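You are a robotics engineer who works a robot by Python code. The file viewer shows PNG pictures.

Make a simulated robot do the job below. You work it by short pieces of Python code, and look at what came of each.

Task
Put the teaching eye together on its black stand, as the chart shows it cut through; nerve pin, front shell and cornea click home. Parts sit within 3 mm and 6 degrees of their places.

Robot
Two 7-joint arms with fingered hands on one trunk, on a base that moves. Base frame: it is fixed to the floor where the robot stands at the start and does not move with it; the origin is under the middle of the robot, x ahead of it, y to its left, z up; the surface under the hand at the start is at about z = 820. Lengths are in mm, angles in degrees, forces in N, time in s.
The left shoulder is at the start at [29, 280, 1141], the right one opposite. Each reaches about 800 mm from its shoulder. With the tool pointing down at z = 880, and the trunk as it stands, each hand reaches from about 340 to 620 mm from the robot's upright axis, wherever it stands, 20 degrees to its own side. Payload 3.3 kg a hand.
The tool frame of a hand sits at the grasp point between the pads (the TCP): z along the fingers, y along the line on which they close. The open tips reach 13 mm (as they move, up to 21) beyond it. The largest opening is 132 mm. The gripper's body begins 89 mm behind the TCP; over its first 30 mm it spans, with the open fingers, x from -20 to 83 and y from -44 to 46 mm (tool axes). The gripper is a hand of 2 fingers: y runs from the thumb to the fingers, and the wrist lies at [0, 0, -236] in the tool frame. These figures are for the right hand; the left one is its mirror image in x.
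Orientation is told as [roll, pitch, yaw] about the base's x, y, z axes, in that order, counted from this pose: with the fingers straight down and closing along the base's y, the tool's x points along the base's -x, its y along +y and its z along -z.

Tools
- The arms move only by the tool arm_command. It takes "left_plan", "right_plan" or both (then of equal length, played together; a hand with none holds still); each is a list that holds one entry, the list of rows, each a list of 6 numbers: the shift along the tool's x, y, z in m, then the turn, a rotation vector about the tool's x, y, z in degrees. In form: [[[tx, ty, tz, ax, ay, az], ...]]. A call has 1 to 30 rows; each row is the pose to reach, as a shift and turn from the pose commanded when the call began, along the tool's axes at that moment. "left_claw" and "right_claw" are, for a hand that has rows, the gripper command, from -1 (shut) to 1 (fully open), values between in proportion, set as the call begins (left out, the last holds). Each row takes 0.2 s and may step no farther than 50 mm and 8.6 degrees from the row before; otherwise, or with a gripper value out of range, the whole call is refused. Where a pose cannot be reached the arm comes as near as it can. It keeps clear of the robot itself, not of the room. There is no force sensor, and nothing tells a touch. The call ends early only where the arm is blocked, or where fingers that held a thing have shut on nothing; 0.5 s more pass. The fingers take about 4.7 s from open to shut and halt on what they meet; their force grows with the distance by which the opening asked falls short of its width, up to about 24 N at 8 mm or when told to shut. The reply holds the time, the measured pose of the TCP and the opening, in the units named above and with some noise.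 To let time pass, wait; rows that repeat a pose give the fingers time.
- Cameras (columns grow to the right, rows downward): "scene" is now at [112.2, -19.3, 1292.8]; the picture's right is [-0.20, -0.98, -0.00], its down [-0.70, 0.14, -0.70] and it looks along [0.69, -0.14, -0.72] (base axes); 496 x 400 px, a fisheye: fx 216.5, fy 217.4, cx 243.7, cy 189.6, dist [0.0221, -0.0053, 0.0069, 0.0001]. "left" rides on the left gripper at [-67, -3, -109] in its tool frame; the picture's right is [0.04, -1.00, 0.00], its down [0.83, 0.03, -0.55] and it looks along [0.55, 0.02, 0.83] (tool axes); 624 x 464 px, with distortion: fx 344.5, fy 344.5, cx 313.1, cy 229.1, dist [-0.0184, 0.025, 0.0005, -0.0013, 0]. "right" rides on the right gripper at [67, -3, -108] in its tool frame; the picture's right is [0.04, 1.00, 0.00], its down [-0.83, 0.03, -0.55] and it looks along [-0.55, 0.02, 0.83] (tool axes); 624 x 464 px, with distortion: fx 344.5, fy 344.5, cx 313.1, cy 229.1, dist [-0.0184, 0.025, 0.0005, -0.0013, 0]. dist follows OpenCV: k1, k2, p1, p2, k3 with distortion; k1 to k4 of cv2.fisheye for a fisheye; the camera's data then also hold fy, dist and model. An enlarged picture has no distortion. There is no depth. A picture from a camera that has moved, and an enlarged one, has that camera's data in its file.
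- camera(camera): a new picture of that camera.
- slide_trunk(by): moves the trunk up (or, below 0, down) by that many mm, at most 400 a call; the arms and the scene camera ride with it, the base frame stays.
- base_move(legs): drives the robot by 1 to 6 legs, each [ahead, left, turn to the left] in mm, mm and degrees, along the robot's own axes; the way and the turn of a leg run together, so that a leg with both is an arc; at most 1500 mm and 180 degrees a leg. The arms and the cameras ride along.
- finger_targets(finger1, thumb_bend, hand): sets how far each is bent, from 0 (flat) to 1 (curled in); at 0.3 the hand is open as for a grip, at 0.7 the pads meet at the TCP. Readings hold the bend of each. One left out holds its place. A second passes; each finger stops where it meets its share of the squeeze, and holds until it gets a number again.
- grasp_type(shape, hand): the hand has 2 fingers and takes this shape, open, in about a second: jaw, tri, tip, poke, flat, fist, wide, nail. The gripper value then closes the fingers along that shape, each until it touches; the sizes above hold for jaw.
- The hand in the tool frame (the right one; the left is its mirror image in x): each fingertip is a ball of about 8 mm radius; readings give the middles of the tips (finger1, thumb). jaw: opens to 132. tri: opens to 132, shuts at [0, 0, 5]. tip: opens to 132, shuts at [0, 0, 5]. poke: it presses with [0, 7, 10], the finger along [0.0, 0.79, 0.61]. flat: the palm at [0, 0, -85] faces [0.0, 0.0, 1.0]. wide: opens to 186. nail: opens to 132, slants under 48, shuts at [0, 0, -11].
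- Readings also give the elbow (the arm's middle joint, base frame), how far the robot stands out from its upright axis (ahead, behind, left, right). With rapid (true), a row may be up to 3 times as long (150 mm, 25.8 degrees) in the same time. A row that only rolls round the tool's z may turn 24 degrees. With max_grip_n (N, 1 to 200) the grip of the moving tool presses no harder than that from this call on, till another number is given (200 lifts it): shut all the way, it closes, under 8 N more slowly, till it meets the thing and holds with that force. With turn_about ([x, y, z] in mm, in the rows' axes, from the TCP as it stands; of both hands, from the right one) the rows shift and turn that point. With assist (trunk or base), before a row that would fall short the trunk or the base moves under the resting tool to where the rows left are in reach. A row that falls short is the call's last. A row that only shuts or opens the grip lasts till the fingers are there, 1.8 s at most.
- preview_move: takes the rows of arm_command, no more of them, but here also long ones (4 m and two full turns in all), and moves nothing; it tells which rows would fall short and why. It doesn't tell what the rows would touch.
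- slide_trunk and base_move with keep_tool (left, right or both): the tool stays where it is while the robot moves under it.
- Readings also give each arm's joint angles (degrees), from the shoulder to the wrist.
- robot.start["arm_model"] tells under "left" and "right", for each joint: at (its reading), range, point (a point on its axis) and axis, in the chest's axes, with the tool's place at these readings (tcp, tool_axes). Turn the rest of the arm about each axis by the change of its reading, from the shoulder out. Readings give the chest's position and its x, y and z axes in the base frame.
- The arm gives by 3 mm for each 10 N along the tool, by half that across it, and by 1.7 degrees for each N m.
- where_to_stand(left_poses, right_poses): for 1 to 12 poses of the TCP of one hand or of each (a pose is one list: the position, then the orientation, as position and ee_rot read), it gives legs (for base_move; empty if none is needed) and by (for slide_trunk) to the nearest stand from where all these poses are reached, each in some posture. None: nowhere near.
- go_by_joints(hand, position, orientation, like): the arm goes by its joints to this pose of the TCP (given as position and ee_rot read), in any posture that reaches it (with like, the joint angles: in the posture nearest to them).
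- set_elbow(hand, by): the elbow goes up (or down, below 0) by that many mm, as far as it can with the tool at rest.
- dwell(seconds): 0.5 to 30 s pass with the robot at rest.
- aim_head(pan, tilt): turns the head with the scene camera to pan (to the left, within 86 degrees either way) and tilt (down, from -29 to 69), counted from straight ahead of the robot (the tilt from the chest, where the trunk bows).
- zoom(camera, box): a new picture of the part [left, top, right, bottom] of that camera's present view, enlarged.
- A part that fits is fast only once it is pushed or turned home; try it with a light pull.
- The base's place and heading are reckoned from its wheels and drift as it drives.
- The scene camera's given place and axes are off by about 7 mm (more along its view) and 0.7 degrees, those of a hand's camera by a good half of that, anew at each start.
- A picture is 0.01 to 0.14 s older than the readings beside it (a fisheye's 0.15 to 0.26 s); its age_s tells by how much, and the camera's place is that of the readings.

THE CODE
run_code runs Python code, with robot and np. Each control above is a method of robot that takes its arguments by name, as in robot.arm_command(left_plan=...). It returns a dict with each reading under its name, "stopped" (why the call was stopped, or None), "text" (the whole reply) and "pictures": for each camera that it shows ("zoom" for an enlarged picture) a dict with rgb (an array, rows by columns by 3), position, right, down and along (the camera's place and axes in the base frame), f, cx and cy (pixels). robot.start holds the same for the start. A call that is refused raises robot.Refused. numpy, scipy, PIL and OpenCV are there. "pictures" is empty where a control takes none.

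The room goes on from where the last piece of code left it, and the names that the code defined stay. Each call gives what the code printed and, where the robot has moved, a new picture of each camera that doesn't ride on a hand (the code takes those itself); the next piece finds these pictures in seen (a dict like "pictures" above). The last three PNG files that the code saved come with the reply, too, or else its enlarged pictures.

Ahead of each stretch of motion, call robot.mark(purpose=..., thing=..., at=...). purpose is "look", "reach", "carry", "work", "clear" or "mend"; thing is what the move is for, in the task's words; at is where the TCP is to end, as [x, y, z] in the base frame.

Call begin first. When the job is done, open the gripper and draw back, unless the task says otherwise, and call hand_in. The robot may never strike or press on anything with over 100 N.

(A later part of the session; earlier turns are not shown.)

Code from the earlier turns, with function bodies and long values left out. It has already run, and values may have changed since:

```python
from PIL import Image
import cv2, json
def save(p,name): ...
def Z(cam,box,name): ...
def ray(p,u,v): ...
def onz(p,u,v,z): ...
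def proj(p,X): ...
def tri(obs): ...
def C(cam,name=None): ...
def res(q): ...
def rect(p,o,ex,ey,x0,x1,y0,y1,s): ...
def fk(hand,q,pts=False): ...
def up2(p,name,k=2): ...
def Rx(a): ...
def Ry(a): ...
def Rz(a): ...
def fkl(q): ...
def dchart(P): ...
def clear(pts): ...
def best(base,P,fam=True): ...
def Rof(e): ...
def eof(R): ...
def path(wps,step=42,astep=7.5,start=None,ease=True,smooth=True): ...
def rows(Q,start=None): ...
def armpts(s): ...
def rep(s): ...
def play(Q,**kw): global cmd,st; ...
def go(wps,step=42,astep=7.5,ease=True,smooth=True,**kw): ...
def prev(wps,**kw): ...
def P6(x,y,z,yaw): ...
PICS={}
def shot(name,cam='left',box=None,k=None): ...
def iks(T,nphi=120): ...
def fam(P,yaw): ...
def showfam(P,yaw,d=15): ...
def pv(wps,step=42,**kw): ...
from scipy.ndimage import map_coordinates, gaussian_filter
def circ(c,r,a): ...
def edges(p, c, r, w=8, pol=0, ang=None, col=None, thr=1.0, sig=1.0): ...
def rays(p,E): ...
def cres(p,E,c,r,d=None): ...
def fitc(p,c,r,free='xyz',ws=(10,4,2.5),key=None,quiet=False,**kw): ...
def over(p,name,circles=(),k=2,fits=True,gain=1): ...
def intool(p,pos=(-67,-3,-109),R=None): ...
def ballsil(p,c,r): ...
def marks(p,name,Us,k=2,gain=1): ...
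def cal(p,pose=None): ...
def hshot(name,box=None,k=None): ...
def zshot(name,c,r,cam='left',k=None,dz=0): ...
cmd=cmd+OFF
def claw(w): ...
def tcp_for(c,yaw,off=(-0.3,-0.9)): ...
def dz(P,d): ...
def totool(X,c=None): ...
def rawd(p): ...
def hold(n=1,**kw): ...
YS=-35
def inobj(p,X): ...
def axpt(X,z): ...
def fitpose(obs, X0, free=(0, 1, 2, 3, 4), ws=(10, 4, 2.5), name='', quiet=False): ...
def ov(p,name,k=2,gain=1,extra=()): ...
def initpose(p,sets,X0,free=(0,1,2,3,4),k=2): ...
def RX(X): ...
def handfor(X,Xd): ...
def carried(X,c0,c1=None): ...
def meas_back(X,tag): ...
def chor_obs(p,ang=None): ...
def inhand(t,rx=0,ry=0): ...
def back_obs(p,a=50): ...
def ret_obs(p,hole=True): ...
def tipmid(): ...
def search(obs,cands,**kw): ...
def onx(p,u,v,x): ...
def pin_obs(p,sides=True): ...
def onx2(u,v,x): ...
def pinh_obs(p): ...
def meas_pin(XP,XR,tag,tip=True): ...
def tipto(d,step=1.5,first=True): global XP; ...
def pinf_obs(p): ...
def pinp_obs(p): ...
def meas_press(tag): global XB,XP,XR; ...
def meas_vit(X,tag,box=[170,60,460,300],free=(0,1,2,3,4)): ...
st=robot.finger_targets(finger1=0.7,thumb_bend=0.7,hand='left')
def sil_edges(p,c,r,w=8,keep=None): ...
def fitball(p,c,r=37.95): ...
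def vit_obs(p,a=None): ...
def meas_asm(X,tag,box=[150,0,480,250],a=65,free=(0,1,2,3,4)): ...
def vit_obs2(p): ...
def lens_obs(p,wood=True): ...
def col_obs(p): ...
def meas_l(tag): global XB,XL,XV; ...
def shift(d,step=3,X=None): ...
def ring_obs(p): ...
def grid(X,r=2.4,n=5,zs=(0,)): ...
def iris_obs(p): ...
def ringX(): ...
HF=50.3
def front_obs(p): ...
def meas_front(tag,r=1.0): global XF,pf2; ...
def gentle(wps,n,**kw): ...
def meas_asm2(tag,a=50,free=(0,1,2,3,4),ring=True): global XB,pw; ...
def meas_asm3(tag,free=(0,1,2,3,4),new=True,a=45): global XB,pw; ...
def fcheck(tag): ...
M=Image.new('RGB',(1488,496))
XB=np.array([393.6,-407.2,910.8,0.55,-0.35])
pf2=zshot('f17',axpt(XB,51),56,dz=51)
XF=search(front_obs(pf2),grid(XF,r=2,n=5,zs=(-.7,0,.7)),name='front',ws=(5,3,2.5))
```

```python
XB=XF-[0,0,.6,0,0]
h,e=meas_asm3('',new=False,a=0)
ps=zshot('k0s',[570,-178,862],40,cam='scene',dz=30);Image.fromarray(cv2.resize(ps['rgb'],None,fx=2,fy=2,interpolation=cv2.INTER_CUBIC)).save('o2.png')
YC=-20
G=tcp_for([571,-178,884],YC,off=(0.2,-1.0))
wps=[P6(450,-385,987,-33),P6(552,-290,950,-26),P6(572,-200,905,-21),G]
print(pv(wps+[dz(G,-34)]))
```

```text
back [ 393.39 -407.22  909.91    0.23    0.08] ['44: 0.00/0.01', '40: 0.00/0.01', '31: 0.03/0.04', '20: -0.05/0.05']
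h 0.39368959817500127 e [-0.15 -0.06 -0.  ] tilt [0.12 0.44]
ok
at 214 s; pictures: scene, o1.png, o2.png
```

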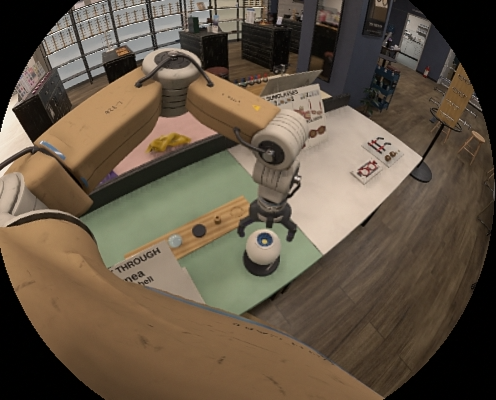

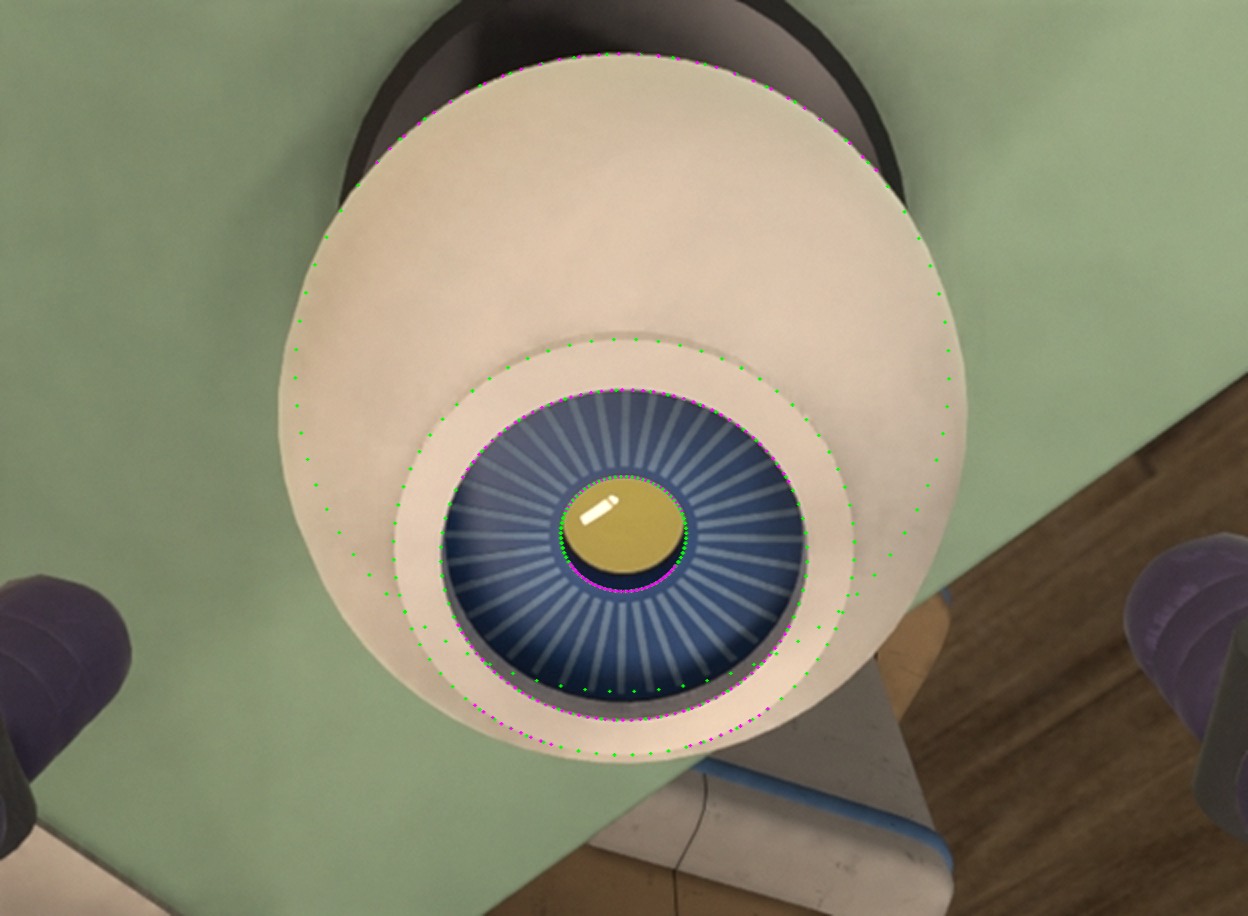

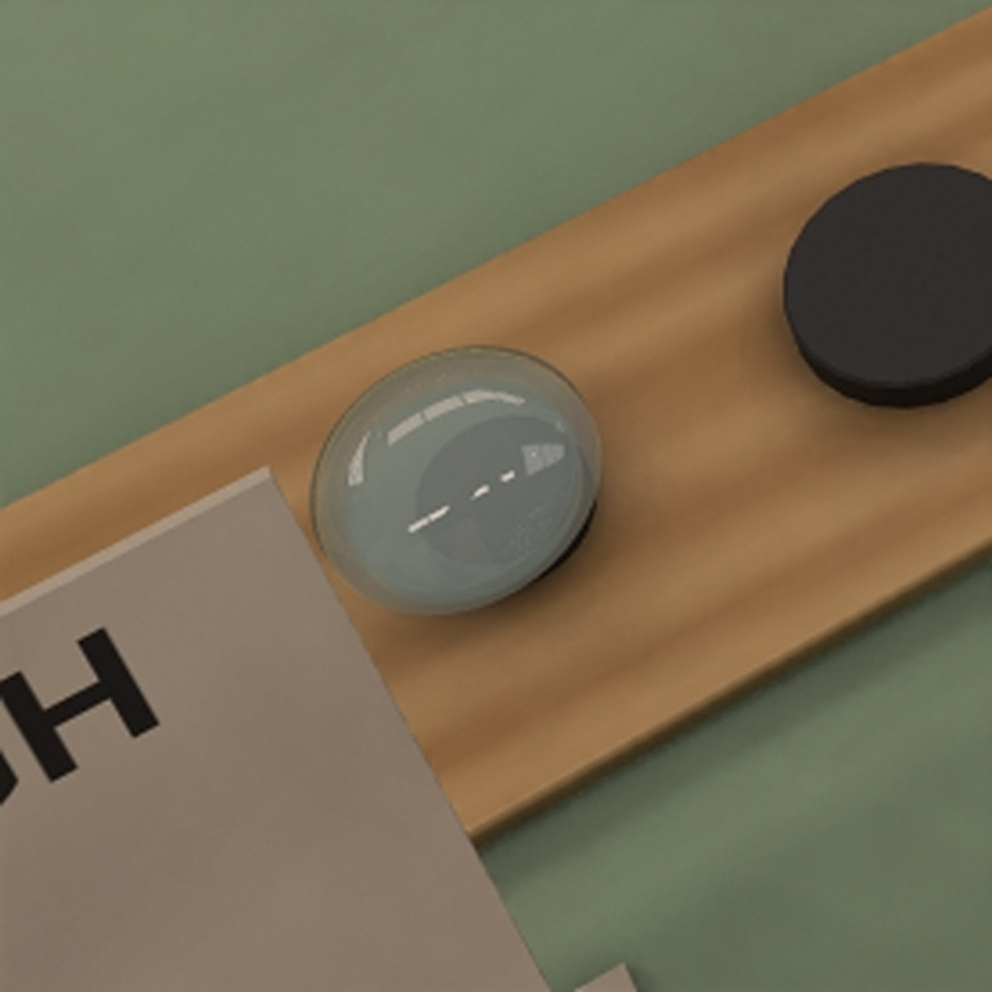

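```python
robot.mark(purpose='reach',thing='cornea',at=[571.,-177.,851.])
go(wps,step=38,left_claw=claw(66),max_grip_n=8)
p=hshot('k1');Image.fromarray(cv2.resize(p['rgb'],None,fx=2,fy=2,interpolation=cv2.INTER_CUBIC)).save('o2.png')
pk=zshot('k1z',[571,-178,856],35,dz=20);Image.fromarray(cv2.resize(np.clip(pk['rgb']*1.3,0,255).astype(np.uint8),None,fx=2,fy=2,interpolation=cv2.INTER_CUBIC)).save('o1.png')
```

```text
t 217.0 stop None pos [572.1, -176.1, 883.4] [-0.3, 0.4, -20.0] d [ 0.57  1.03 -0.6  -0.3   0.4   0.  ] 
  gap 65.6 [0.5, 0.5] [[-0.3, 41.1, 6.0], [0.5, -41.0, 4.4]] q [83.5, 64.7, -125.3, 116.9, -52.6, -19.9, -96.2] elb [648.6, -29.4, 1311.0] chest [111.8, -181.4, 1341.8] clr 73
   ["left joints allow a turn about the tool's z of: [80.0, -270.0]"]
at 217 s; pictures: scene, o2.png, o1.png
```

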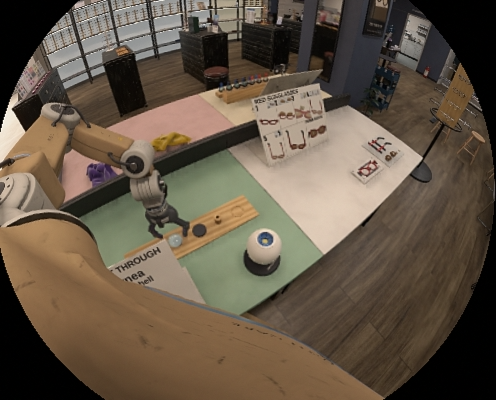

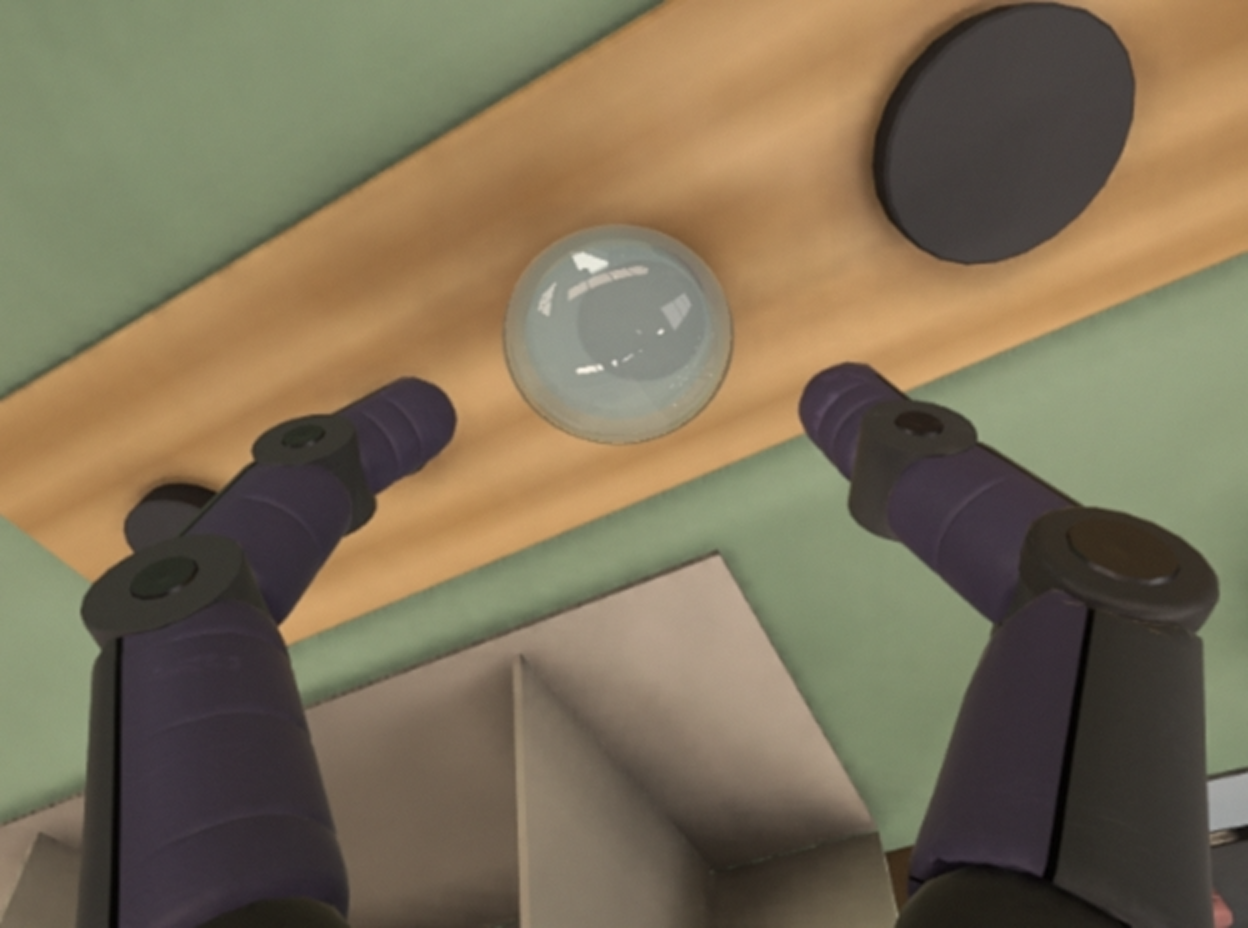

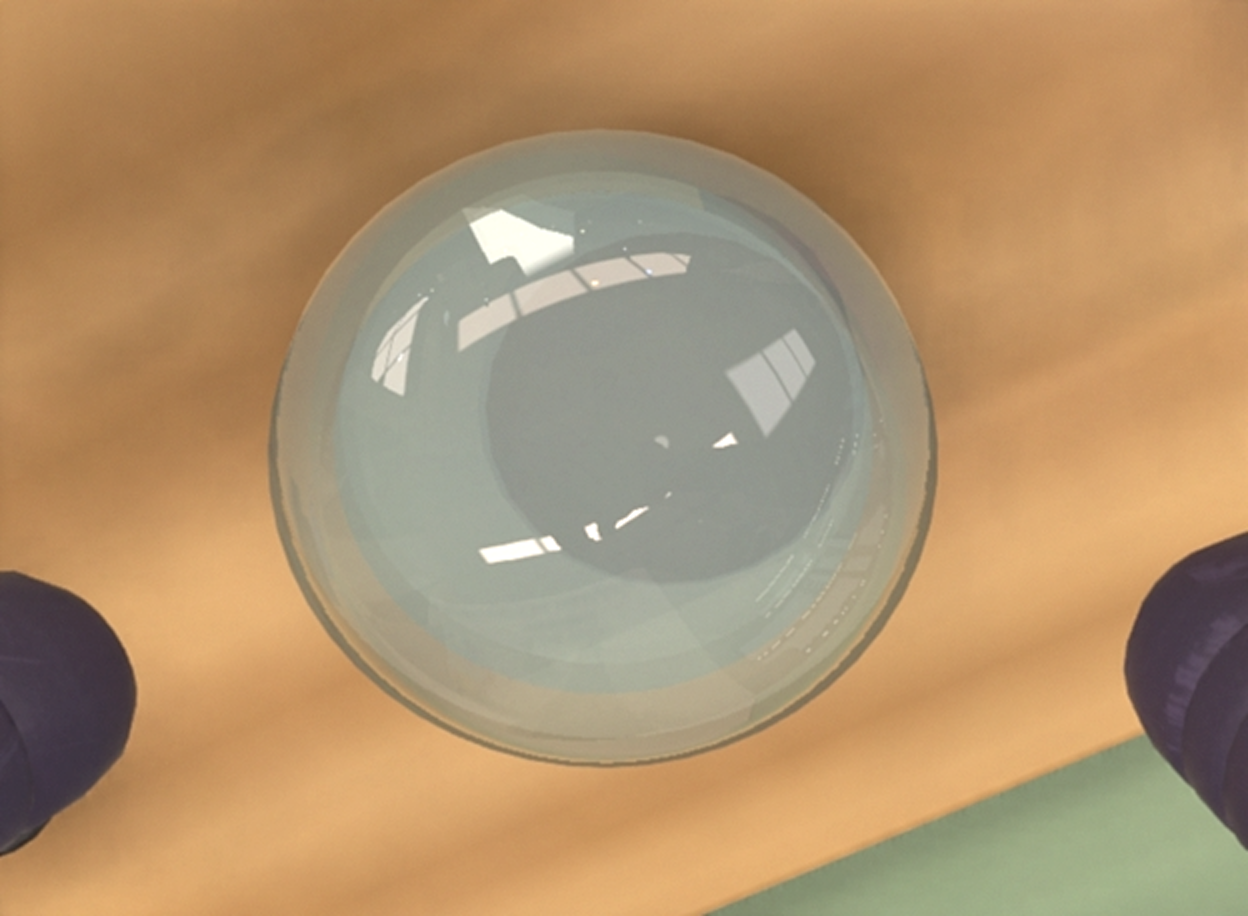

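```python
def cor_obs(p,R=26,Hs=5,c=[1,0,-1]): return [(p,0,R,dict(col=c,ang=[(-60,60)],thr=0.5)),(p,Hs,R,dict(col=[1,0.3,0],ang=[(90,140),(220,270)],thr=0.5))]
XK=initpose(pk,[(0,26,[(600,128),(400,192),(800,190)]),(5,26,[(268,460),(938,460),(330,645),(880,640)])],[571,-178,843,0,0],free=(0,1,2));print(XK)
pl=PICS['l0c']
for R in (25.5,26,26.5):
    X1=search(cor_obs(pk,R),[np.r_[pk['position']+(XK[:3]-pk['position'])*R/26,0,0]],free=(0,1,2),name='cor',ws=(5,3,2.5))
    X2=search(cor_obs(pl,R),grid(X1,r=2,n=7),free=(0,1,2),name='cor',ws=(8,4,2.5))
XK=fitpose(cor_obs(pk),XK,free=(0,1,2),name='cor',ws=(5,3,2.5))
po=inobj(pk,XK);A=np.arange(0,360,4.)
print(fitc(po,[0,0,5],26,free='z',col=[1,0.3,0],ang=[(150,210)],ws=(8,3)))
ov(pk,'o1.png',gain=1.3,extra=[proj(po,circ([0,0,0],21,A)),proj(po,circ([0,0,-6],20,A))])
pp=zshot('k1p',[580,-266,837],32,dz=10)
x=fitc(pp,[580,-266,837],24,free='xyr',col=[1,0,0],ang=[(100,260)],ws=(30,10,4,2.5));x=fitc(pp,x[:3],x[3],free='xyzr',col=[1,0,0],ang=[(100,260)],ws=(2.5,))
over(pp,'o2.png',gain=1.5)
```

```text
[ 573.59 -177.26  845.32    0.      0.  ]
cor [ 574.3  -177.49  846.51    0.      0.  ] ['39: -0.03/0.09', '34: 0.01/0.03']
cor [ 573.35 -176.53  845.34    0.      0.  ] ['40: -0.03/0.05', '34: 0.01/0.02']
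cor [ 573.18 -176.99  843.78    0.      0.  ] ['40: -0.03/0.10', '34: 0.01/0.03']
cor [ 572.39 -177.3   842.64    0.      0.  ] ['40: -0.03/0.06', '34: 0.01/0.02']
cor [ 572.07 -176.49  841.06    0.      0.  ] ['40: -0.03/0.10', '34: 0.01/0.03']
cor [ 571.43 -178.08  839.93    0.      0.  ] ['40: -0.03/0.06', '34: 0.01/0.02']
cor [ 573.18 -176.99  843.78    0.      0.  ] ['40: -0.03/0.10', '34: 0.01/0.03']
k1z None [ 0.    0.    4.95 26.  ] n 20/20 rms 0.02
[ 0.    0.    4.95 26.  ]
k1p None [ 579.69 -267.25  837.     24.83] n 54/54 rms 0.06
k1p None [ 632.75 -203.67  992.4     0.  ] n 54/54 rms 0.00
at 217 s; pictures: o1.png, o2.png
```

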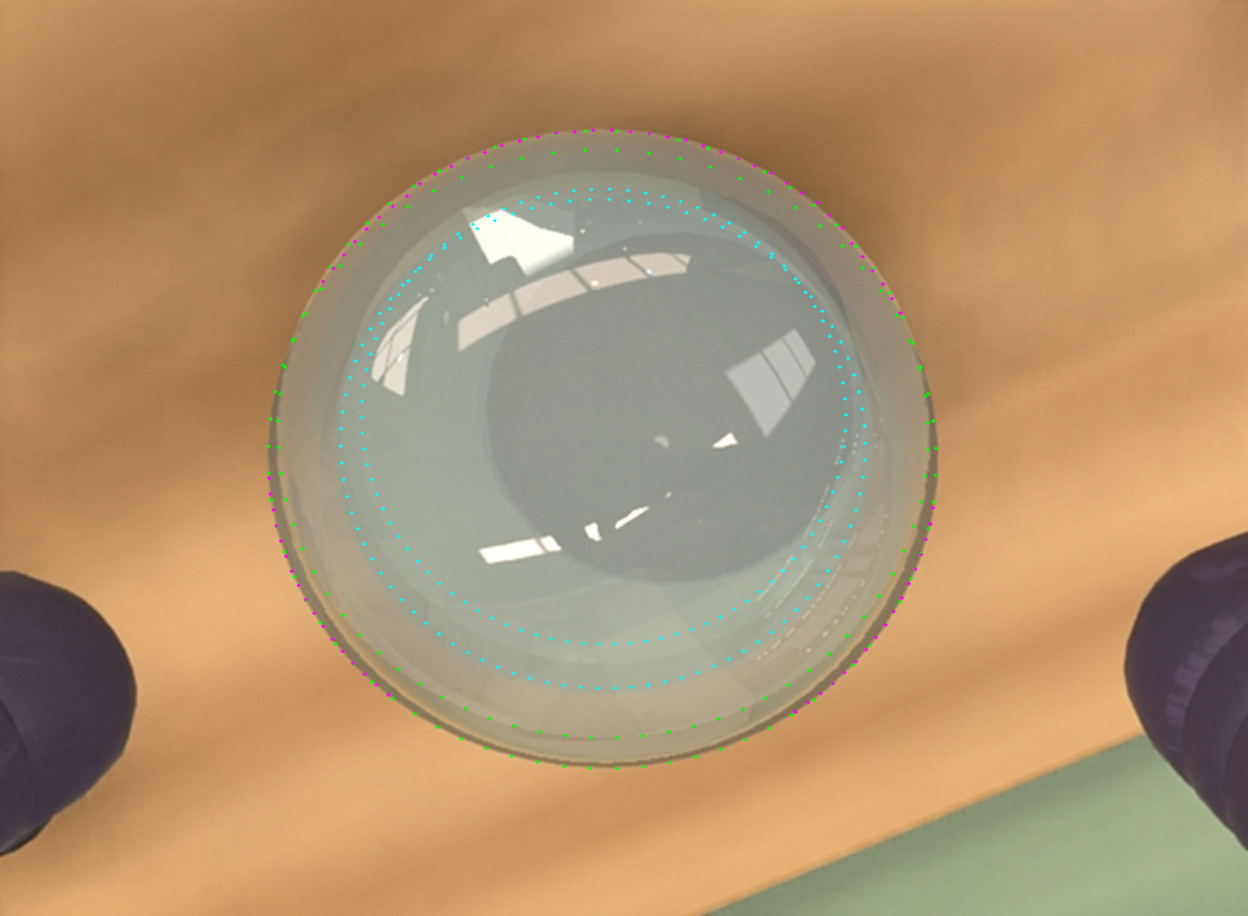

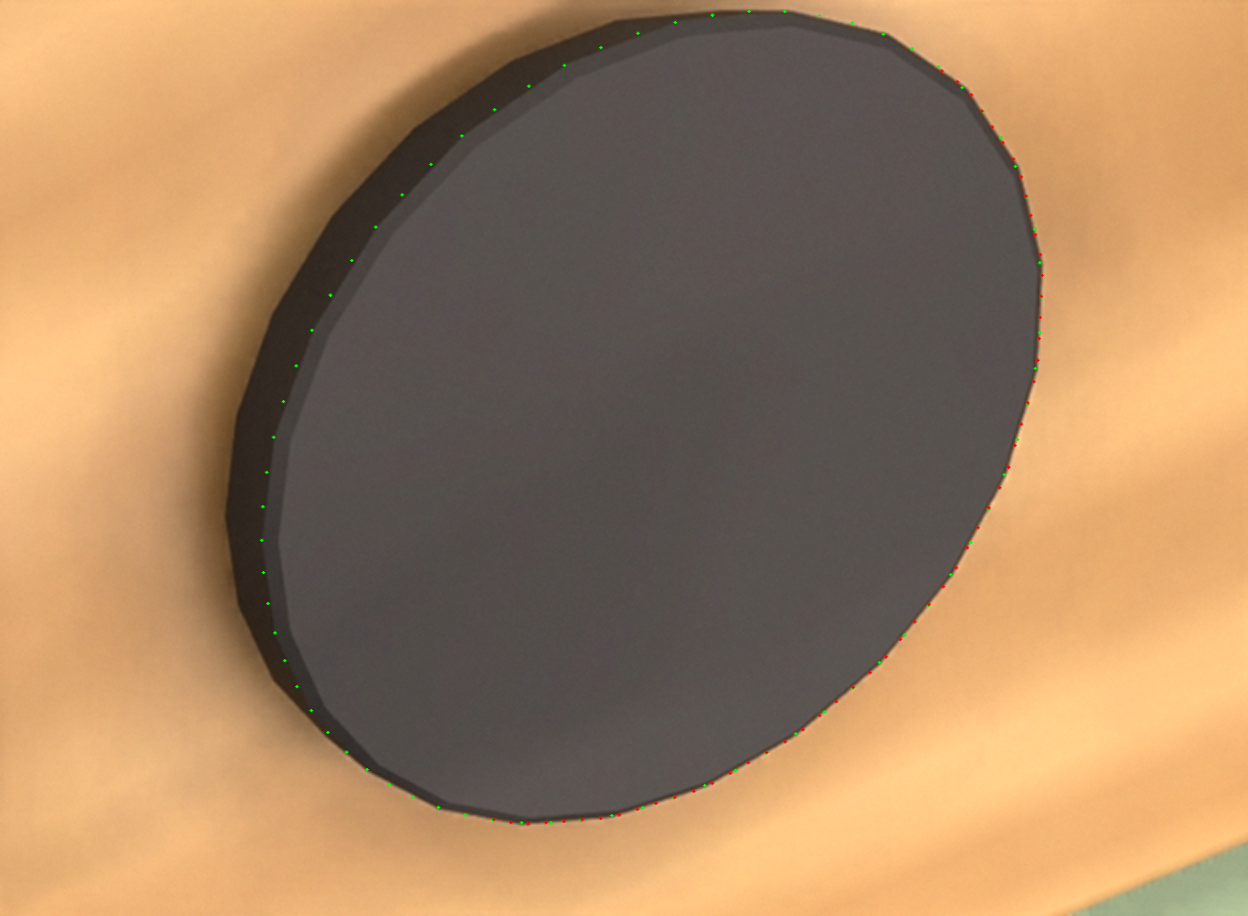

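```python
def cor_obs(p): return [(p,0,26,dict(ang=[(-55,55)],thr=0.5)),(p,5,26,dict(col=[1,0.3,0],ang=[(115,145),(215,245)],thr=0.5)),(p,0,21.35,dict(col=[1,0,-1],ang=[(125,235)],thr=0.3,wmax=5))]
XK=fitpose(cor_obs(pk),XK,free=(0,1,2),name='cor',ws=(3,2.5))
G=tcp_for([XK[0]+0.3,XK[1]+0.3,XK[2]+7.3],YC,off=(0.2,-0.9))
go([np.r_[G[:2],G[2]+15,G[3:]],G],step=10)
KB=[208,110,422,267]
def meas_cor(tag,r=2.4,n=7,free=(0,1,2)):
    global XK,pk
    pk=hshot(tag,box=KB)
    XK=search(cor_obs(pk),grid(XK,r=r,n=n),free=free,name='cor',ws=(8,4,2.5));t=totool(XK);print(t);ov(pk,'o1.png',gain=1.3);return t
t=meas_cor('k2')
```

```text
cor [ 573.49 -177.13  844.73    0.      0.  ] ['37: 0.00/0.02', '20: -0.25/0.25', '37: 0.02/0.04']
t 218.3 stop None pos [573.7, -178.2, 851.7] [-0.2, 0.4, -20.0] d [-0.59 -2.15 -0.33 -0.2   0.4   0.  ] 
  gap 65.6 [0.5, 0.5] [[-0.3, 41.1, 6.0], [0.5, -41.0, 4.4]] q [77.8, 61.8, -125.7, 110.7, -46.6, -20.3, -99.8] elb [643.5, -41.5, 1291.4] chest [111.9, -181.5, 1341.8] clr 71
   ["left joints allow a turn about the tool's z of: [70.0, -280.0]"]
cor [ 573.3  -175.58  844.08    0.      0.  ] ['37: 0.01/0.02', '20: -0.21/0.21', '37: 0.03/0.04']
[1.09 0.1  7.95]
at 218 s; pictures: scene, o1.png
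```

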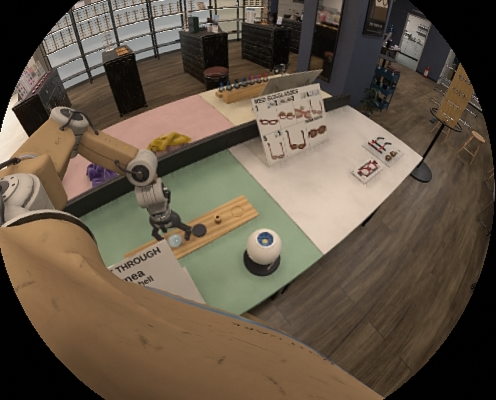

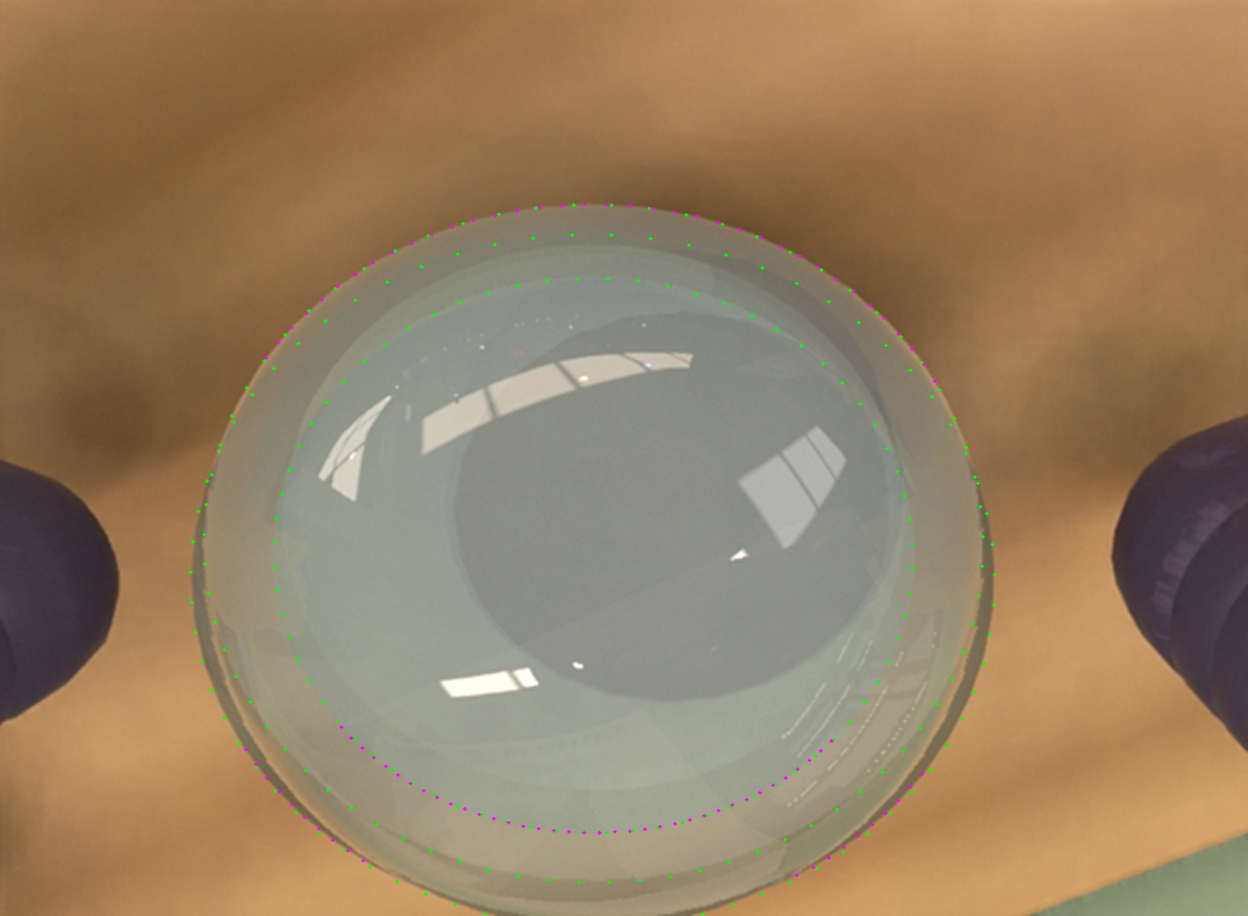

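```python
KB=[208,130,422,287]
pk=hshot('k2b',box=KB)
XK=fitpose([(pk,0,26,dict(ang=[(-70,70)],thr=0.5)),(pk,0,26,dict(pol=-1,ang=[(150,210)],thr=0.2,wmax=3))],XK,free=(0,1,2),name='cor',ws=(3,2.5));print(totool(XK))
po=inobj(pk,XK)
print('top',fitc(po,[0,0,5],26,free='zr',col=[1,0.3,0],ang=[(85,275)],ws=(4,2.5)))
print('plugtop',fitc(po,[0,0,0],21.4,free='zr',col=[1,0,-1],ang=[(100,260),(-40,40)],ws=(3,2.5),thr=0.2))
print('plugbot',fitc(po,[0,0,-5],21.4,free='z',pol=-1,ang=[(-50,20)],ws=(4,2.5),thr=0.2))
print('plugbot far',fitc(po,[0,0,-5],21.4,free='z',pol=-1,ang=[(150,210)],ws=(6,2.5),thr=0.1))
im=pk['rgb'].astype(float);m=gaussian_filter(im,(12,12,0));Image.fromarray(cv2.resize(np.clip(128+(im-m)*7,0,255).astype(np.uint8),None,fx=2,fy=2,interpolation=cv2.INTER_CUBIC)).save('o2.png');ov(pk,'o1.png',gain=1.3)
```

```text
cor [ 573.2  -175.56  843.76    0.      0.  ] ['47: -0.00/0.03', '20: -0.02/0.05']
[1.19 0.09 8.27]
k2b None [ 0.    0.    5.09 25.94] n 46/63 rms 0.07
top [ 0.    0.    5.09 25.94]
k2b None [ 0.    0.    0.05 21.48] n 79/80 rms 0.08
plugtop [ 0.    0.    0.05 21.48]
k2b None [ 0.    0.   -5.41 21.4 ] n 24/24 rms 0.03
plugbot [ 0.    0.   -5.41 21.4 ]
k2b None [ 0.   0.  -5.1 21.4] n 20/20 rms 0.07
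plugbot far [ 0.   0.  -5.1 21.4]
at 218 s; pictures: o2.png, o1.png
```

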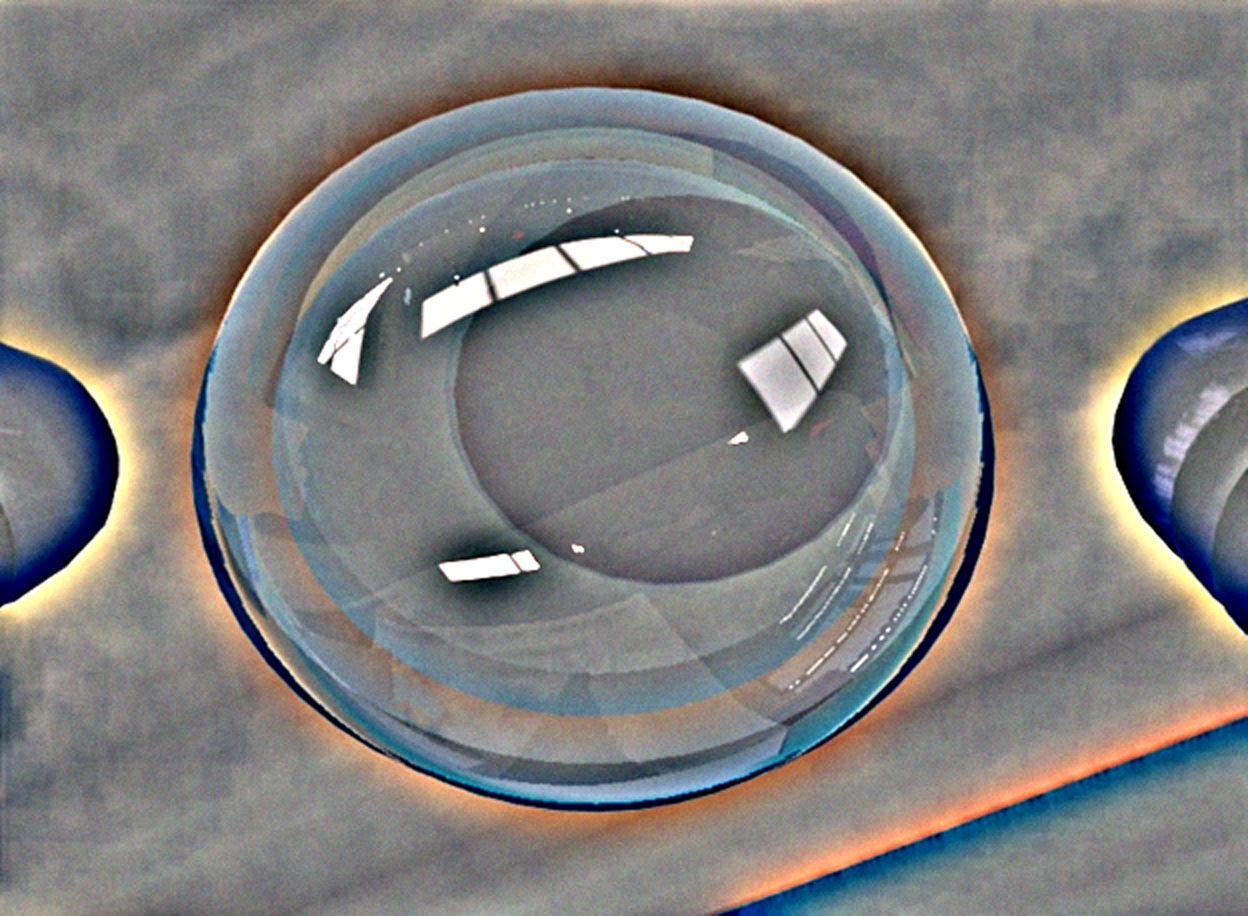

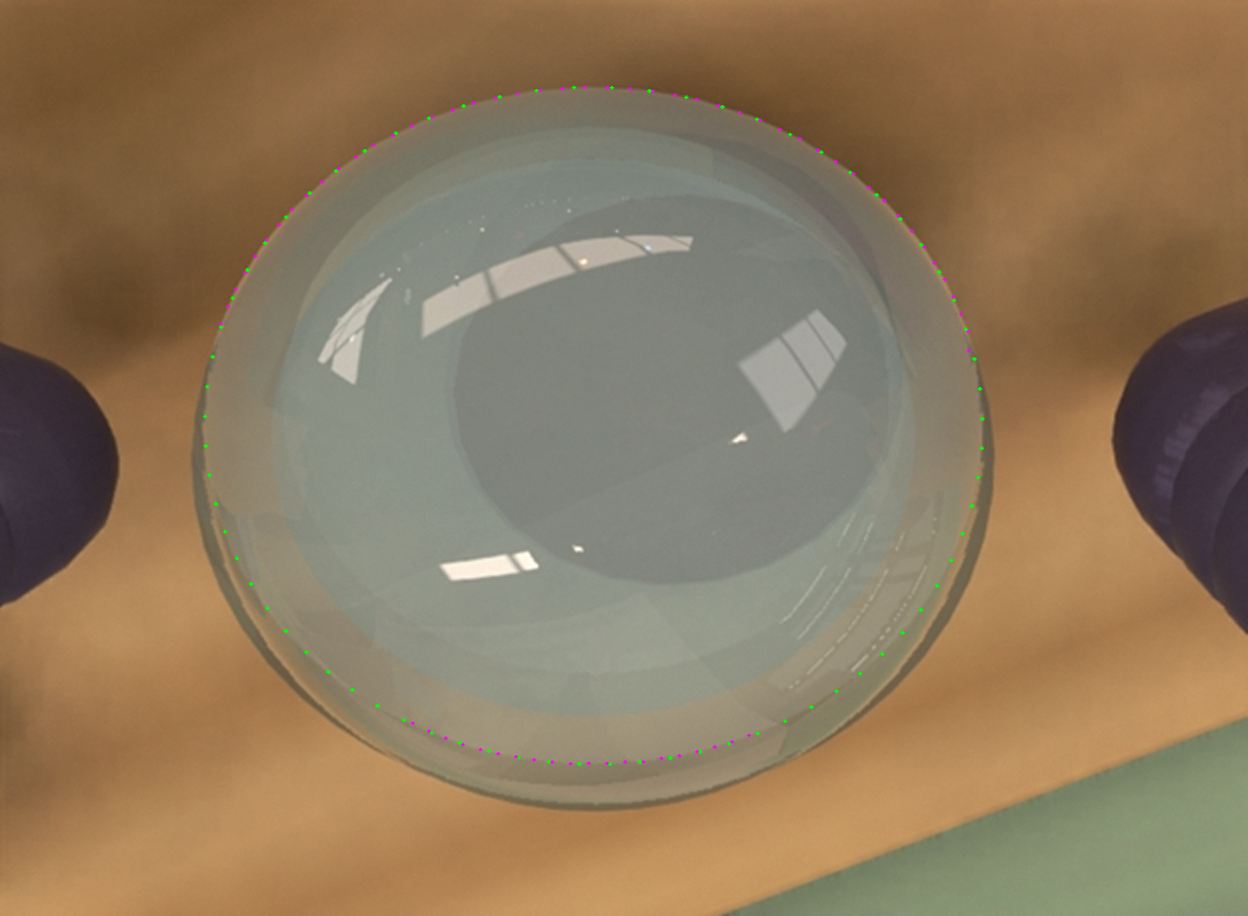

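```python
def cor_obs(p): return [(p,0,26,dict(ang=[(-58,58)],thr=0.5)),(p,5,26,dict(col=[1,0.3,0],ang=[(118,242)],thr=0.5))]
G=tcp_for([XK[0],XK[1],XK[2]+7.5],YC,off=(0.2,-0.8))
go([cmd+0.85*(G-cmd)])
t=meas_cor('k3',r=1,n=3)
if abs(t[0]-0.2)<0.6 and abs(t[1]+0.8)<1 and 7.0<t[2]<8.1:
    hold(1,left_claw=-1,max_grip_n=8)
    t=meas_cor('k4',r=1,n=5,free=(0,1,2,3,4))
```

```text
t 218.8 stop None pos [573.2, -176.0, 852.5] [-0.3, 0.4, -20.0] d [-0.56 -0.95  1.12 -0.3   0.4   0.  ] 
  gap 65.6 [0.5, 0.5] [[-0.3, 41.1, 6.0], [0.5, -41.0, 4.4]] q [77.7, 62.0, -125.8, 110.9, -46.4, -20.5, -100.0] elb [642.9, -39.1, 1289.5] chest [111.8, -181.5, 1341.8] clr 70
   ["left joints allow a turn about the tool's z of: [70.0, -280.0]"]
cor [ 573.36 -175.8   843.38    0.      0.  ] ['39: 0.00/0.02', '42: -0.01/0.13']
[ 0.12 -0.84  7.99]
t 220.3 stop None pos [573.5, -175.8, 852.3] [-0.3, 0.4, -20.0] d [-0.26 -0.75  0.92 -0.3   0.4   0.  ] 
  gap 45.9 [0.56, 0.56] [[0.1, 30.6, 5.5], [0.8, -31.9, 5.3]] q [77.6, 62.0, -125.8, 110.8, -46.3, -20.5, -100.0] elb [642.9, -39.1, 1289.5] chest [111.9, -181.5, 1341.8] clr 71
   ["left joints allow a turn about the tool's z of: [70.0, -280.0]"]
cor [ 573.08 -175.92  843.63    0.54   -0.56] ['39: 0.01/0.02', '41: 0.01/0.05']
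[ 0.34 -1.04  7.75]
at 220 s; pictures: scene, o1.png
```

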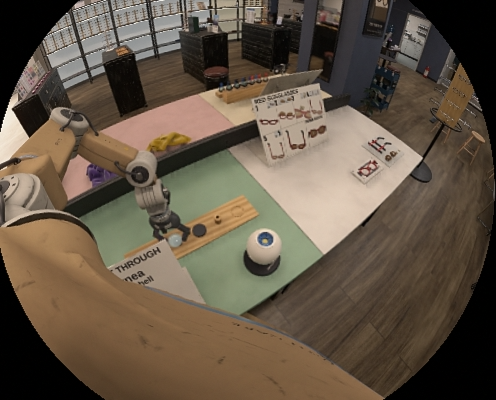

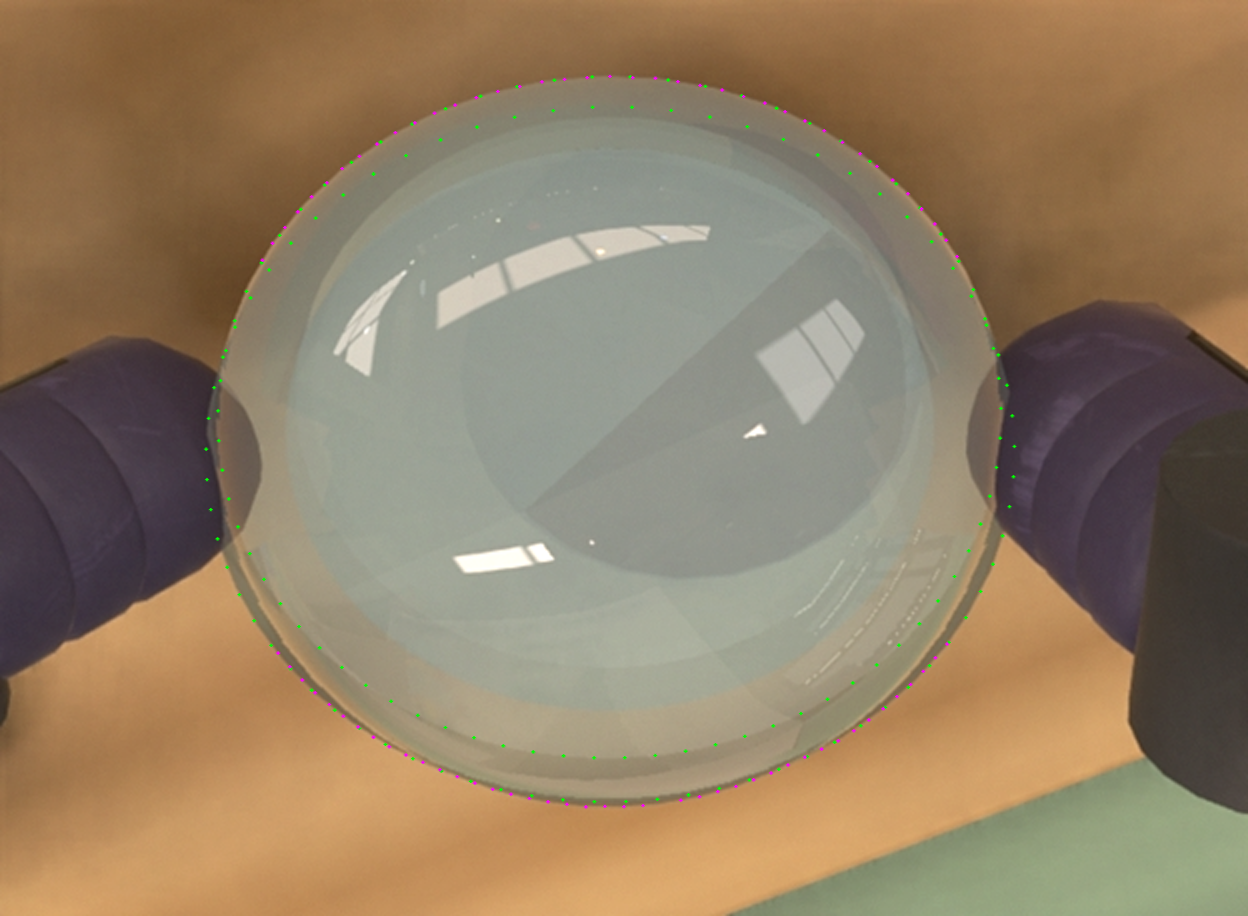

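```python
TK=t.copy()
top=axpt(XF,HF);print(top)
G=tcp_for([top[0]+0.3,top[1],985],YS,off=TK[:2])
robot.mark(purpose='carry',thing='cornea',at=[float(G[0]),float(G[1]),973.])
c0=cmd.copy();go([dz(cmd,20)],step=9);XK=carried(XK,c0)
t=meas_cor('k5',r=1,n=3,free=(0,1,2,3,4))
wps=[P6(572,-205,905,-22),P6(548,-292,955,-27),P6(450,-383,989,-33),G]
ok=pv(wps);print(ok)
if ok=='ok' and np.linalg.norm(t-TK)<0.6:
    c0=cmd.copy();gentle(wps,17);XK=carried(XK,c0);XK0=XK.copy()
    t=meas_cor('k6',r=0.3,n=3,free=(0,1,2,3,4))
    pw=hshot('k6w',box=[130,0,500,272]);Image.fromarray(cv2.resize(pw['rgb'],None,fx=2,fy=2,interpolation=cv2.INTER_CUBIC)).save('o2.png');print(XK0)
```

```text
[ 393.23 -407.25  960.61]
t 221.5 stop None pos [574.1, -175.8, 871.9] [-0.3, 0.4, -20.0] d [ 0.34 -0.75  0.52 -0.3   0.4   0.  ] 
  gap 45.9 [0.56, 0.56] [[0.1, 30.6, 5.5], [0.8, -31.9, 5.3]] q [80.8, 64.1, -124.9, 114.5, -50.4, -20.2, -98.2] elb [644.8, -30.4, 1303.2] chest [111.8, -181.5, 1341.8] clr 72
   ["left joints allow a turn about the tool's z of: [70.0, -270.0]"]
cor [ 573.02 -175.86  863.5     0.58   -0.26] ['39: 0.00/0.03', '42: -0.00/0.07']
[ 0.42 -1.02  7.87]
ok
t 225.9 stop None pos [396.2, -407.8, 986.1] [-0.2, -0.1, -34.8] d [ 1.8  -1.21  1.1  -0.2  -0.1   0.2 ] 
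  gap 45.9 [0.56, 0.56] [[0.1, 30.6, 5.5], [0.8, -31.9, 5.3]] q [96.2, 10.7, -110.4, 102.0, -69.6, 1.5, -66.7] elb [536.2, -275.8, 1363.4] chest [110.9, -183.2, 1339.0] clr 186
   ["left joints allow a turn about the tool's z of: [110.0, -240.0]"]
cor [ 392.87 -406.73  975.88    1.66    1.22] ['34: -0.00/0.03', '36: -0.02/0.09']
[ 1.17 -1.    9.12]
[ 393.48 -407.18  977.13    0.49   -0.4 ]
at 226 s; pictures: scene, o1.png, o2.png
```

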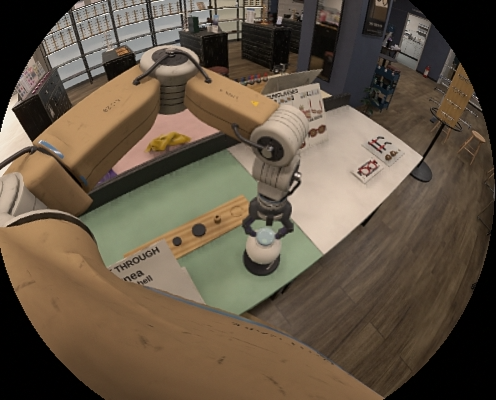

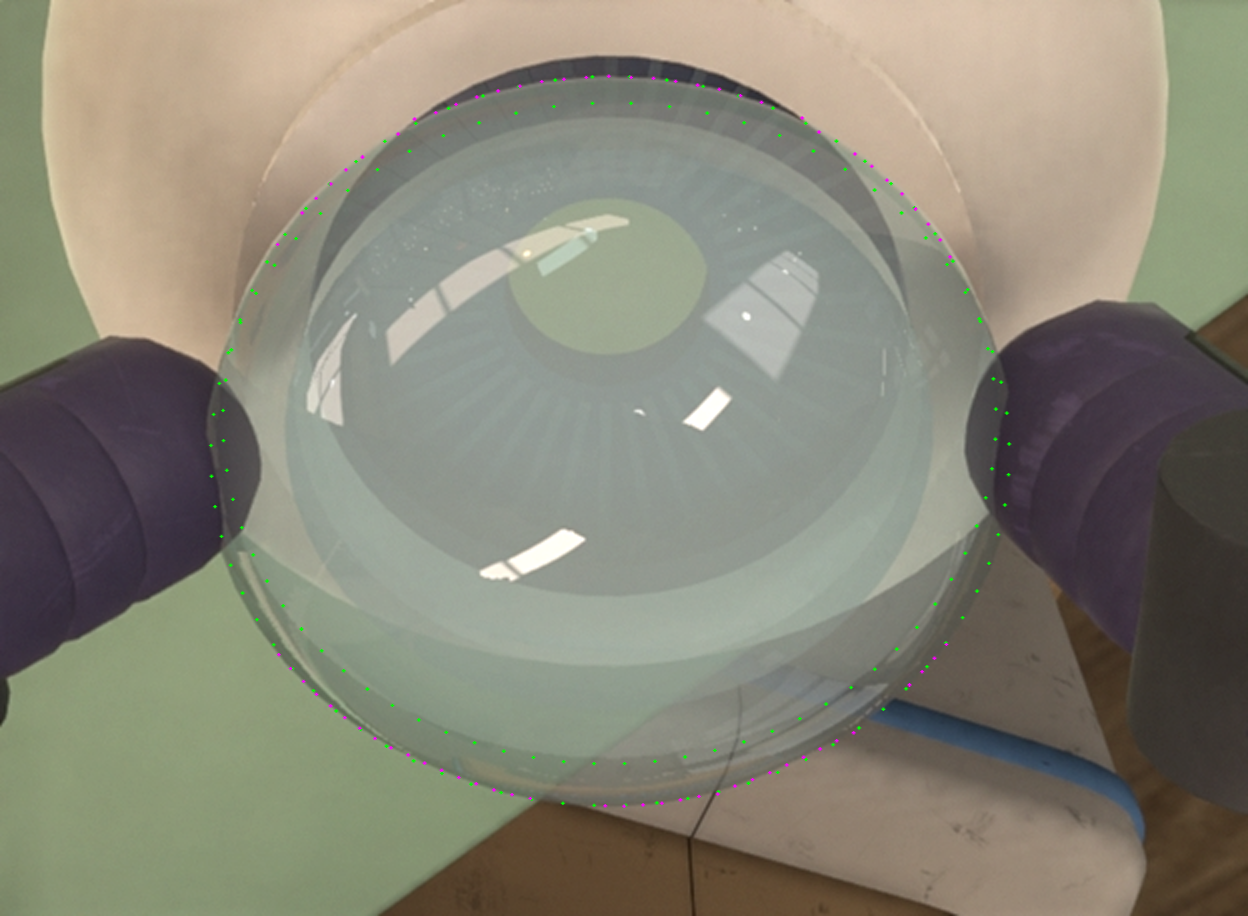

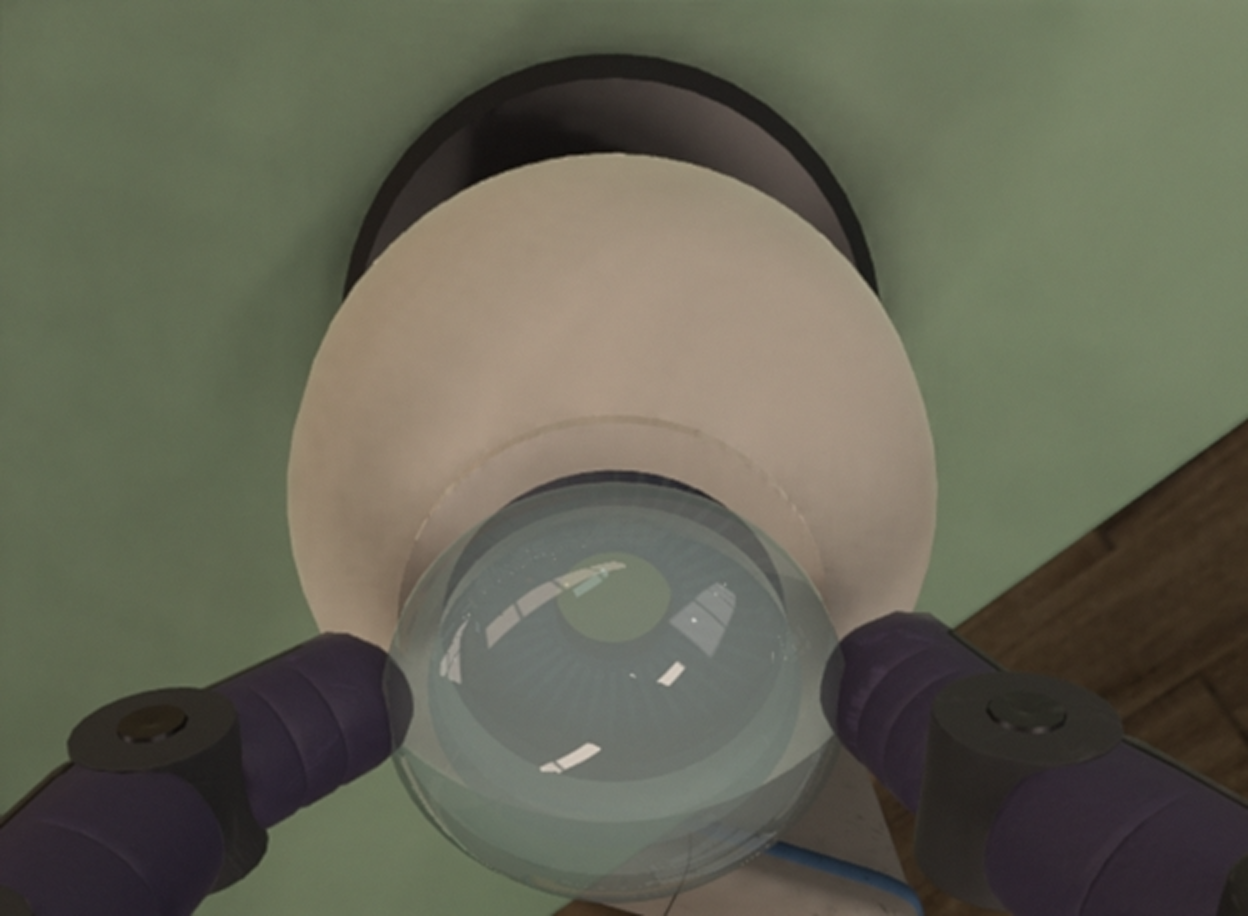

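```python
TK=np.array([0.38,-1.03,7.8]);XK=inhand(TK,0.4,-0.4)
def meas_top(tag,r=1.5,free=(0,1,2,3,4)):
    global XF,pw,pk
    pw=hshot(tag+'w',box=[130,0,500,272]);pk=hshot(tag+'z',box=KB)
    obs=[(pk,HF,22,dict(pol=1,ang=[(-75,75),(125,235)],thr=0.3)),(pw,0,50,dict(col=[-1,0,0],ang=[(-50,50)],thr=0.3))]
    XF=search(obs,grid(XF,r=r,n=5,zs=(-.7,0,.7)),free=free,name='front',ws=(6,3,2.5))
    po=inobj(pk,XK);A=np.arange(0,360,4.)
    ov(pk,'o1.png',gain=1.3,extra=[proj(po,circ([0,0,0],26,A)),proj(po,circ([0,0,-5.2],21.5,A))])
    h=XK[2]-XF[2]-HF;e=axpt(XF,HF+h)-XK[:3];print('h',h,'e',e);return h,e
h,e=meas_top('k7')
if np.hypot(*e[:2])<3:
    d=axpt(XF,HF+7.5)-XK[:3];d[:2]*=0.7
    XK=shift(d,step=4,X=XK);h,e=meas_top('k8')
```

```text
front [ 393.79 -406.59  910.98    0.45   -0.47] ['84: -0.00/0.01', '34: 0.00/0.03']
h 15.919368355892928 e [-0.26  0.11 -0.  ]
t 227.0 stop None pos [395.4, -406.8, 977.6] [-0.2, -0.1, -34.8] d [ 1.13 -0.33  1.02 -0.2  -0.1   0.2 ] 
  gap 45.9 [0.56, 0.56] [[0.1, 30.6, 5.5], [0.8, -31.9, 5.3]] q [95.0, 10.4, -111.1, 101.3, -69.0, 0.4, -67.1] elb [532.0, -275.9, 1352.1] chest [110.9, -183.3, 1338.9] clr 184
   ["left joints allow a turn about the tool's z of: [110.0, -240.0]"]
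front [ 394.23 -407.22  911.48    0.45   -0.44] ['87: -0.00/0.01', '34: 0.00/0.02']
h 6.999384441458417 e [ 0.42 -0.58 -0.  ]
at 227 s; pictures: scene, o1.png
```

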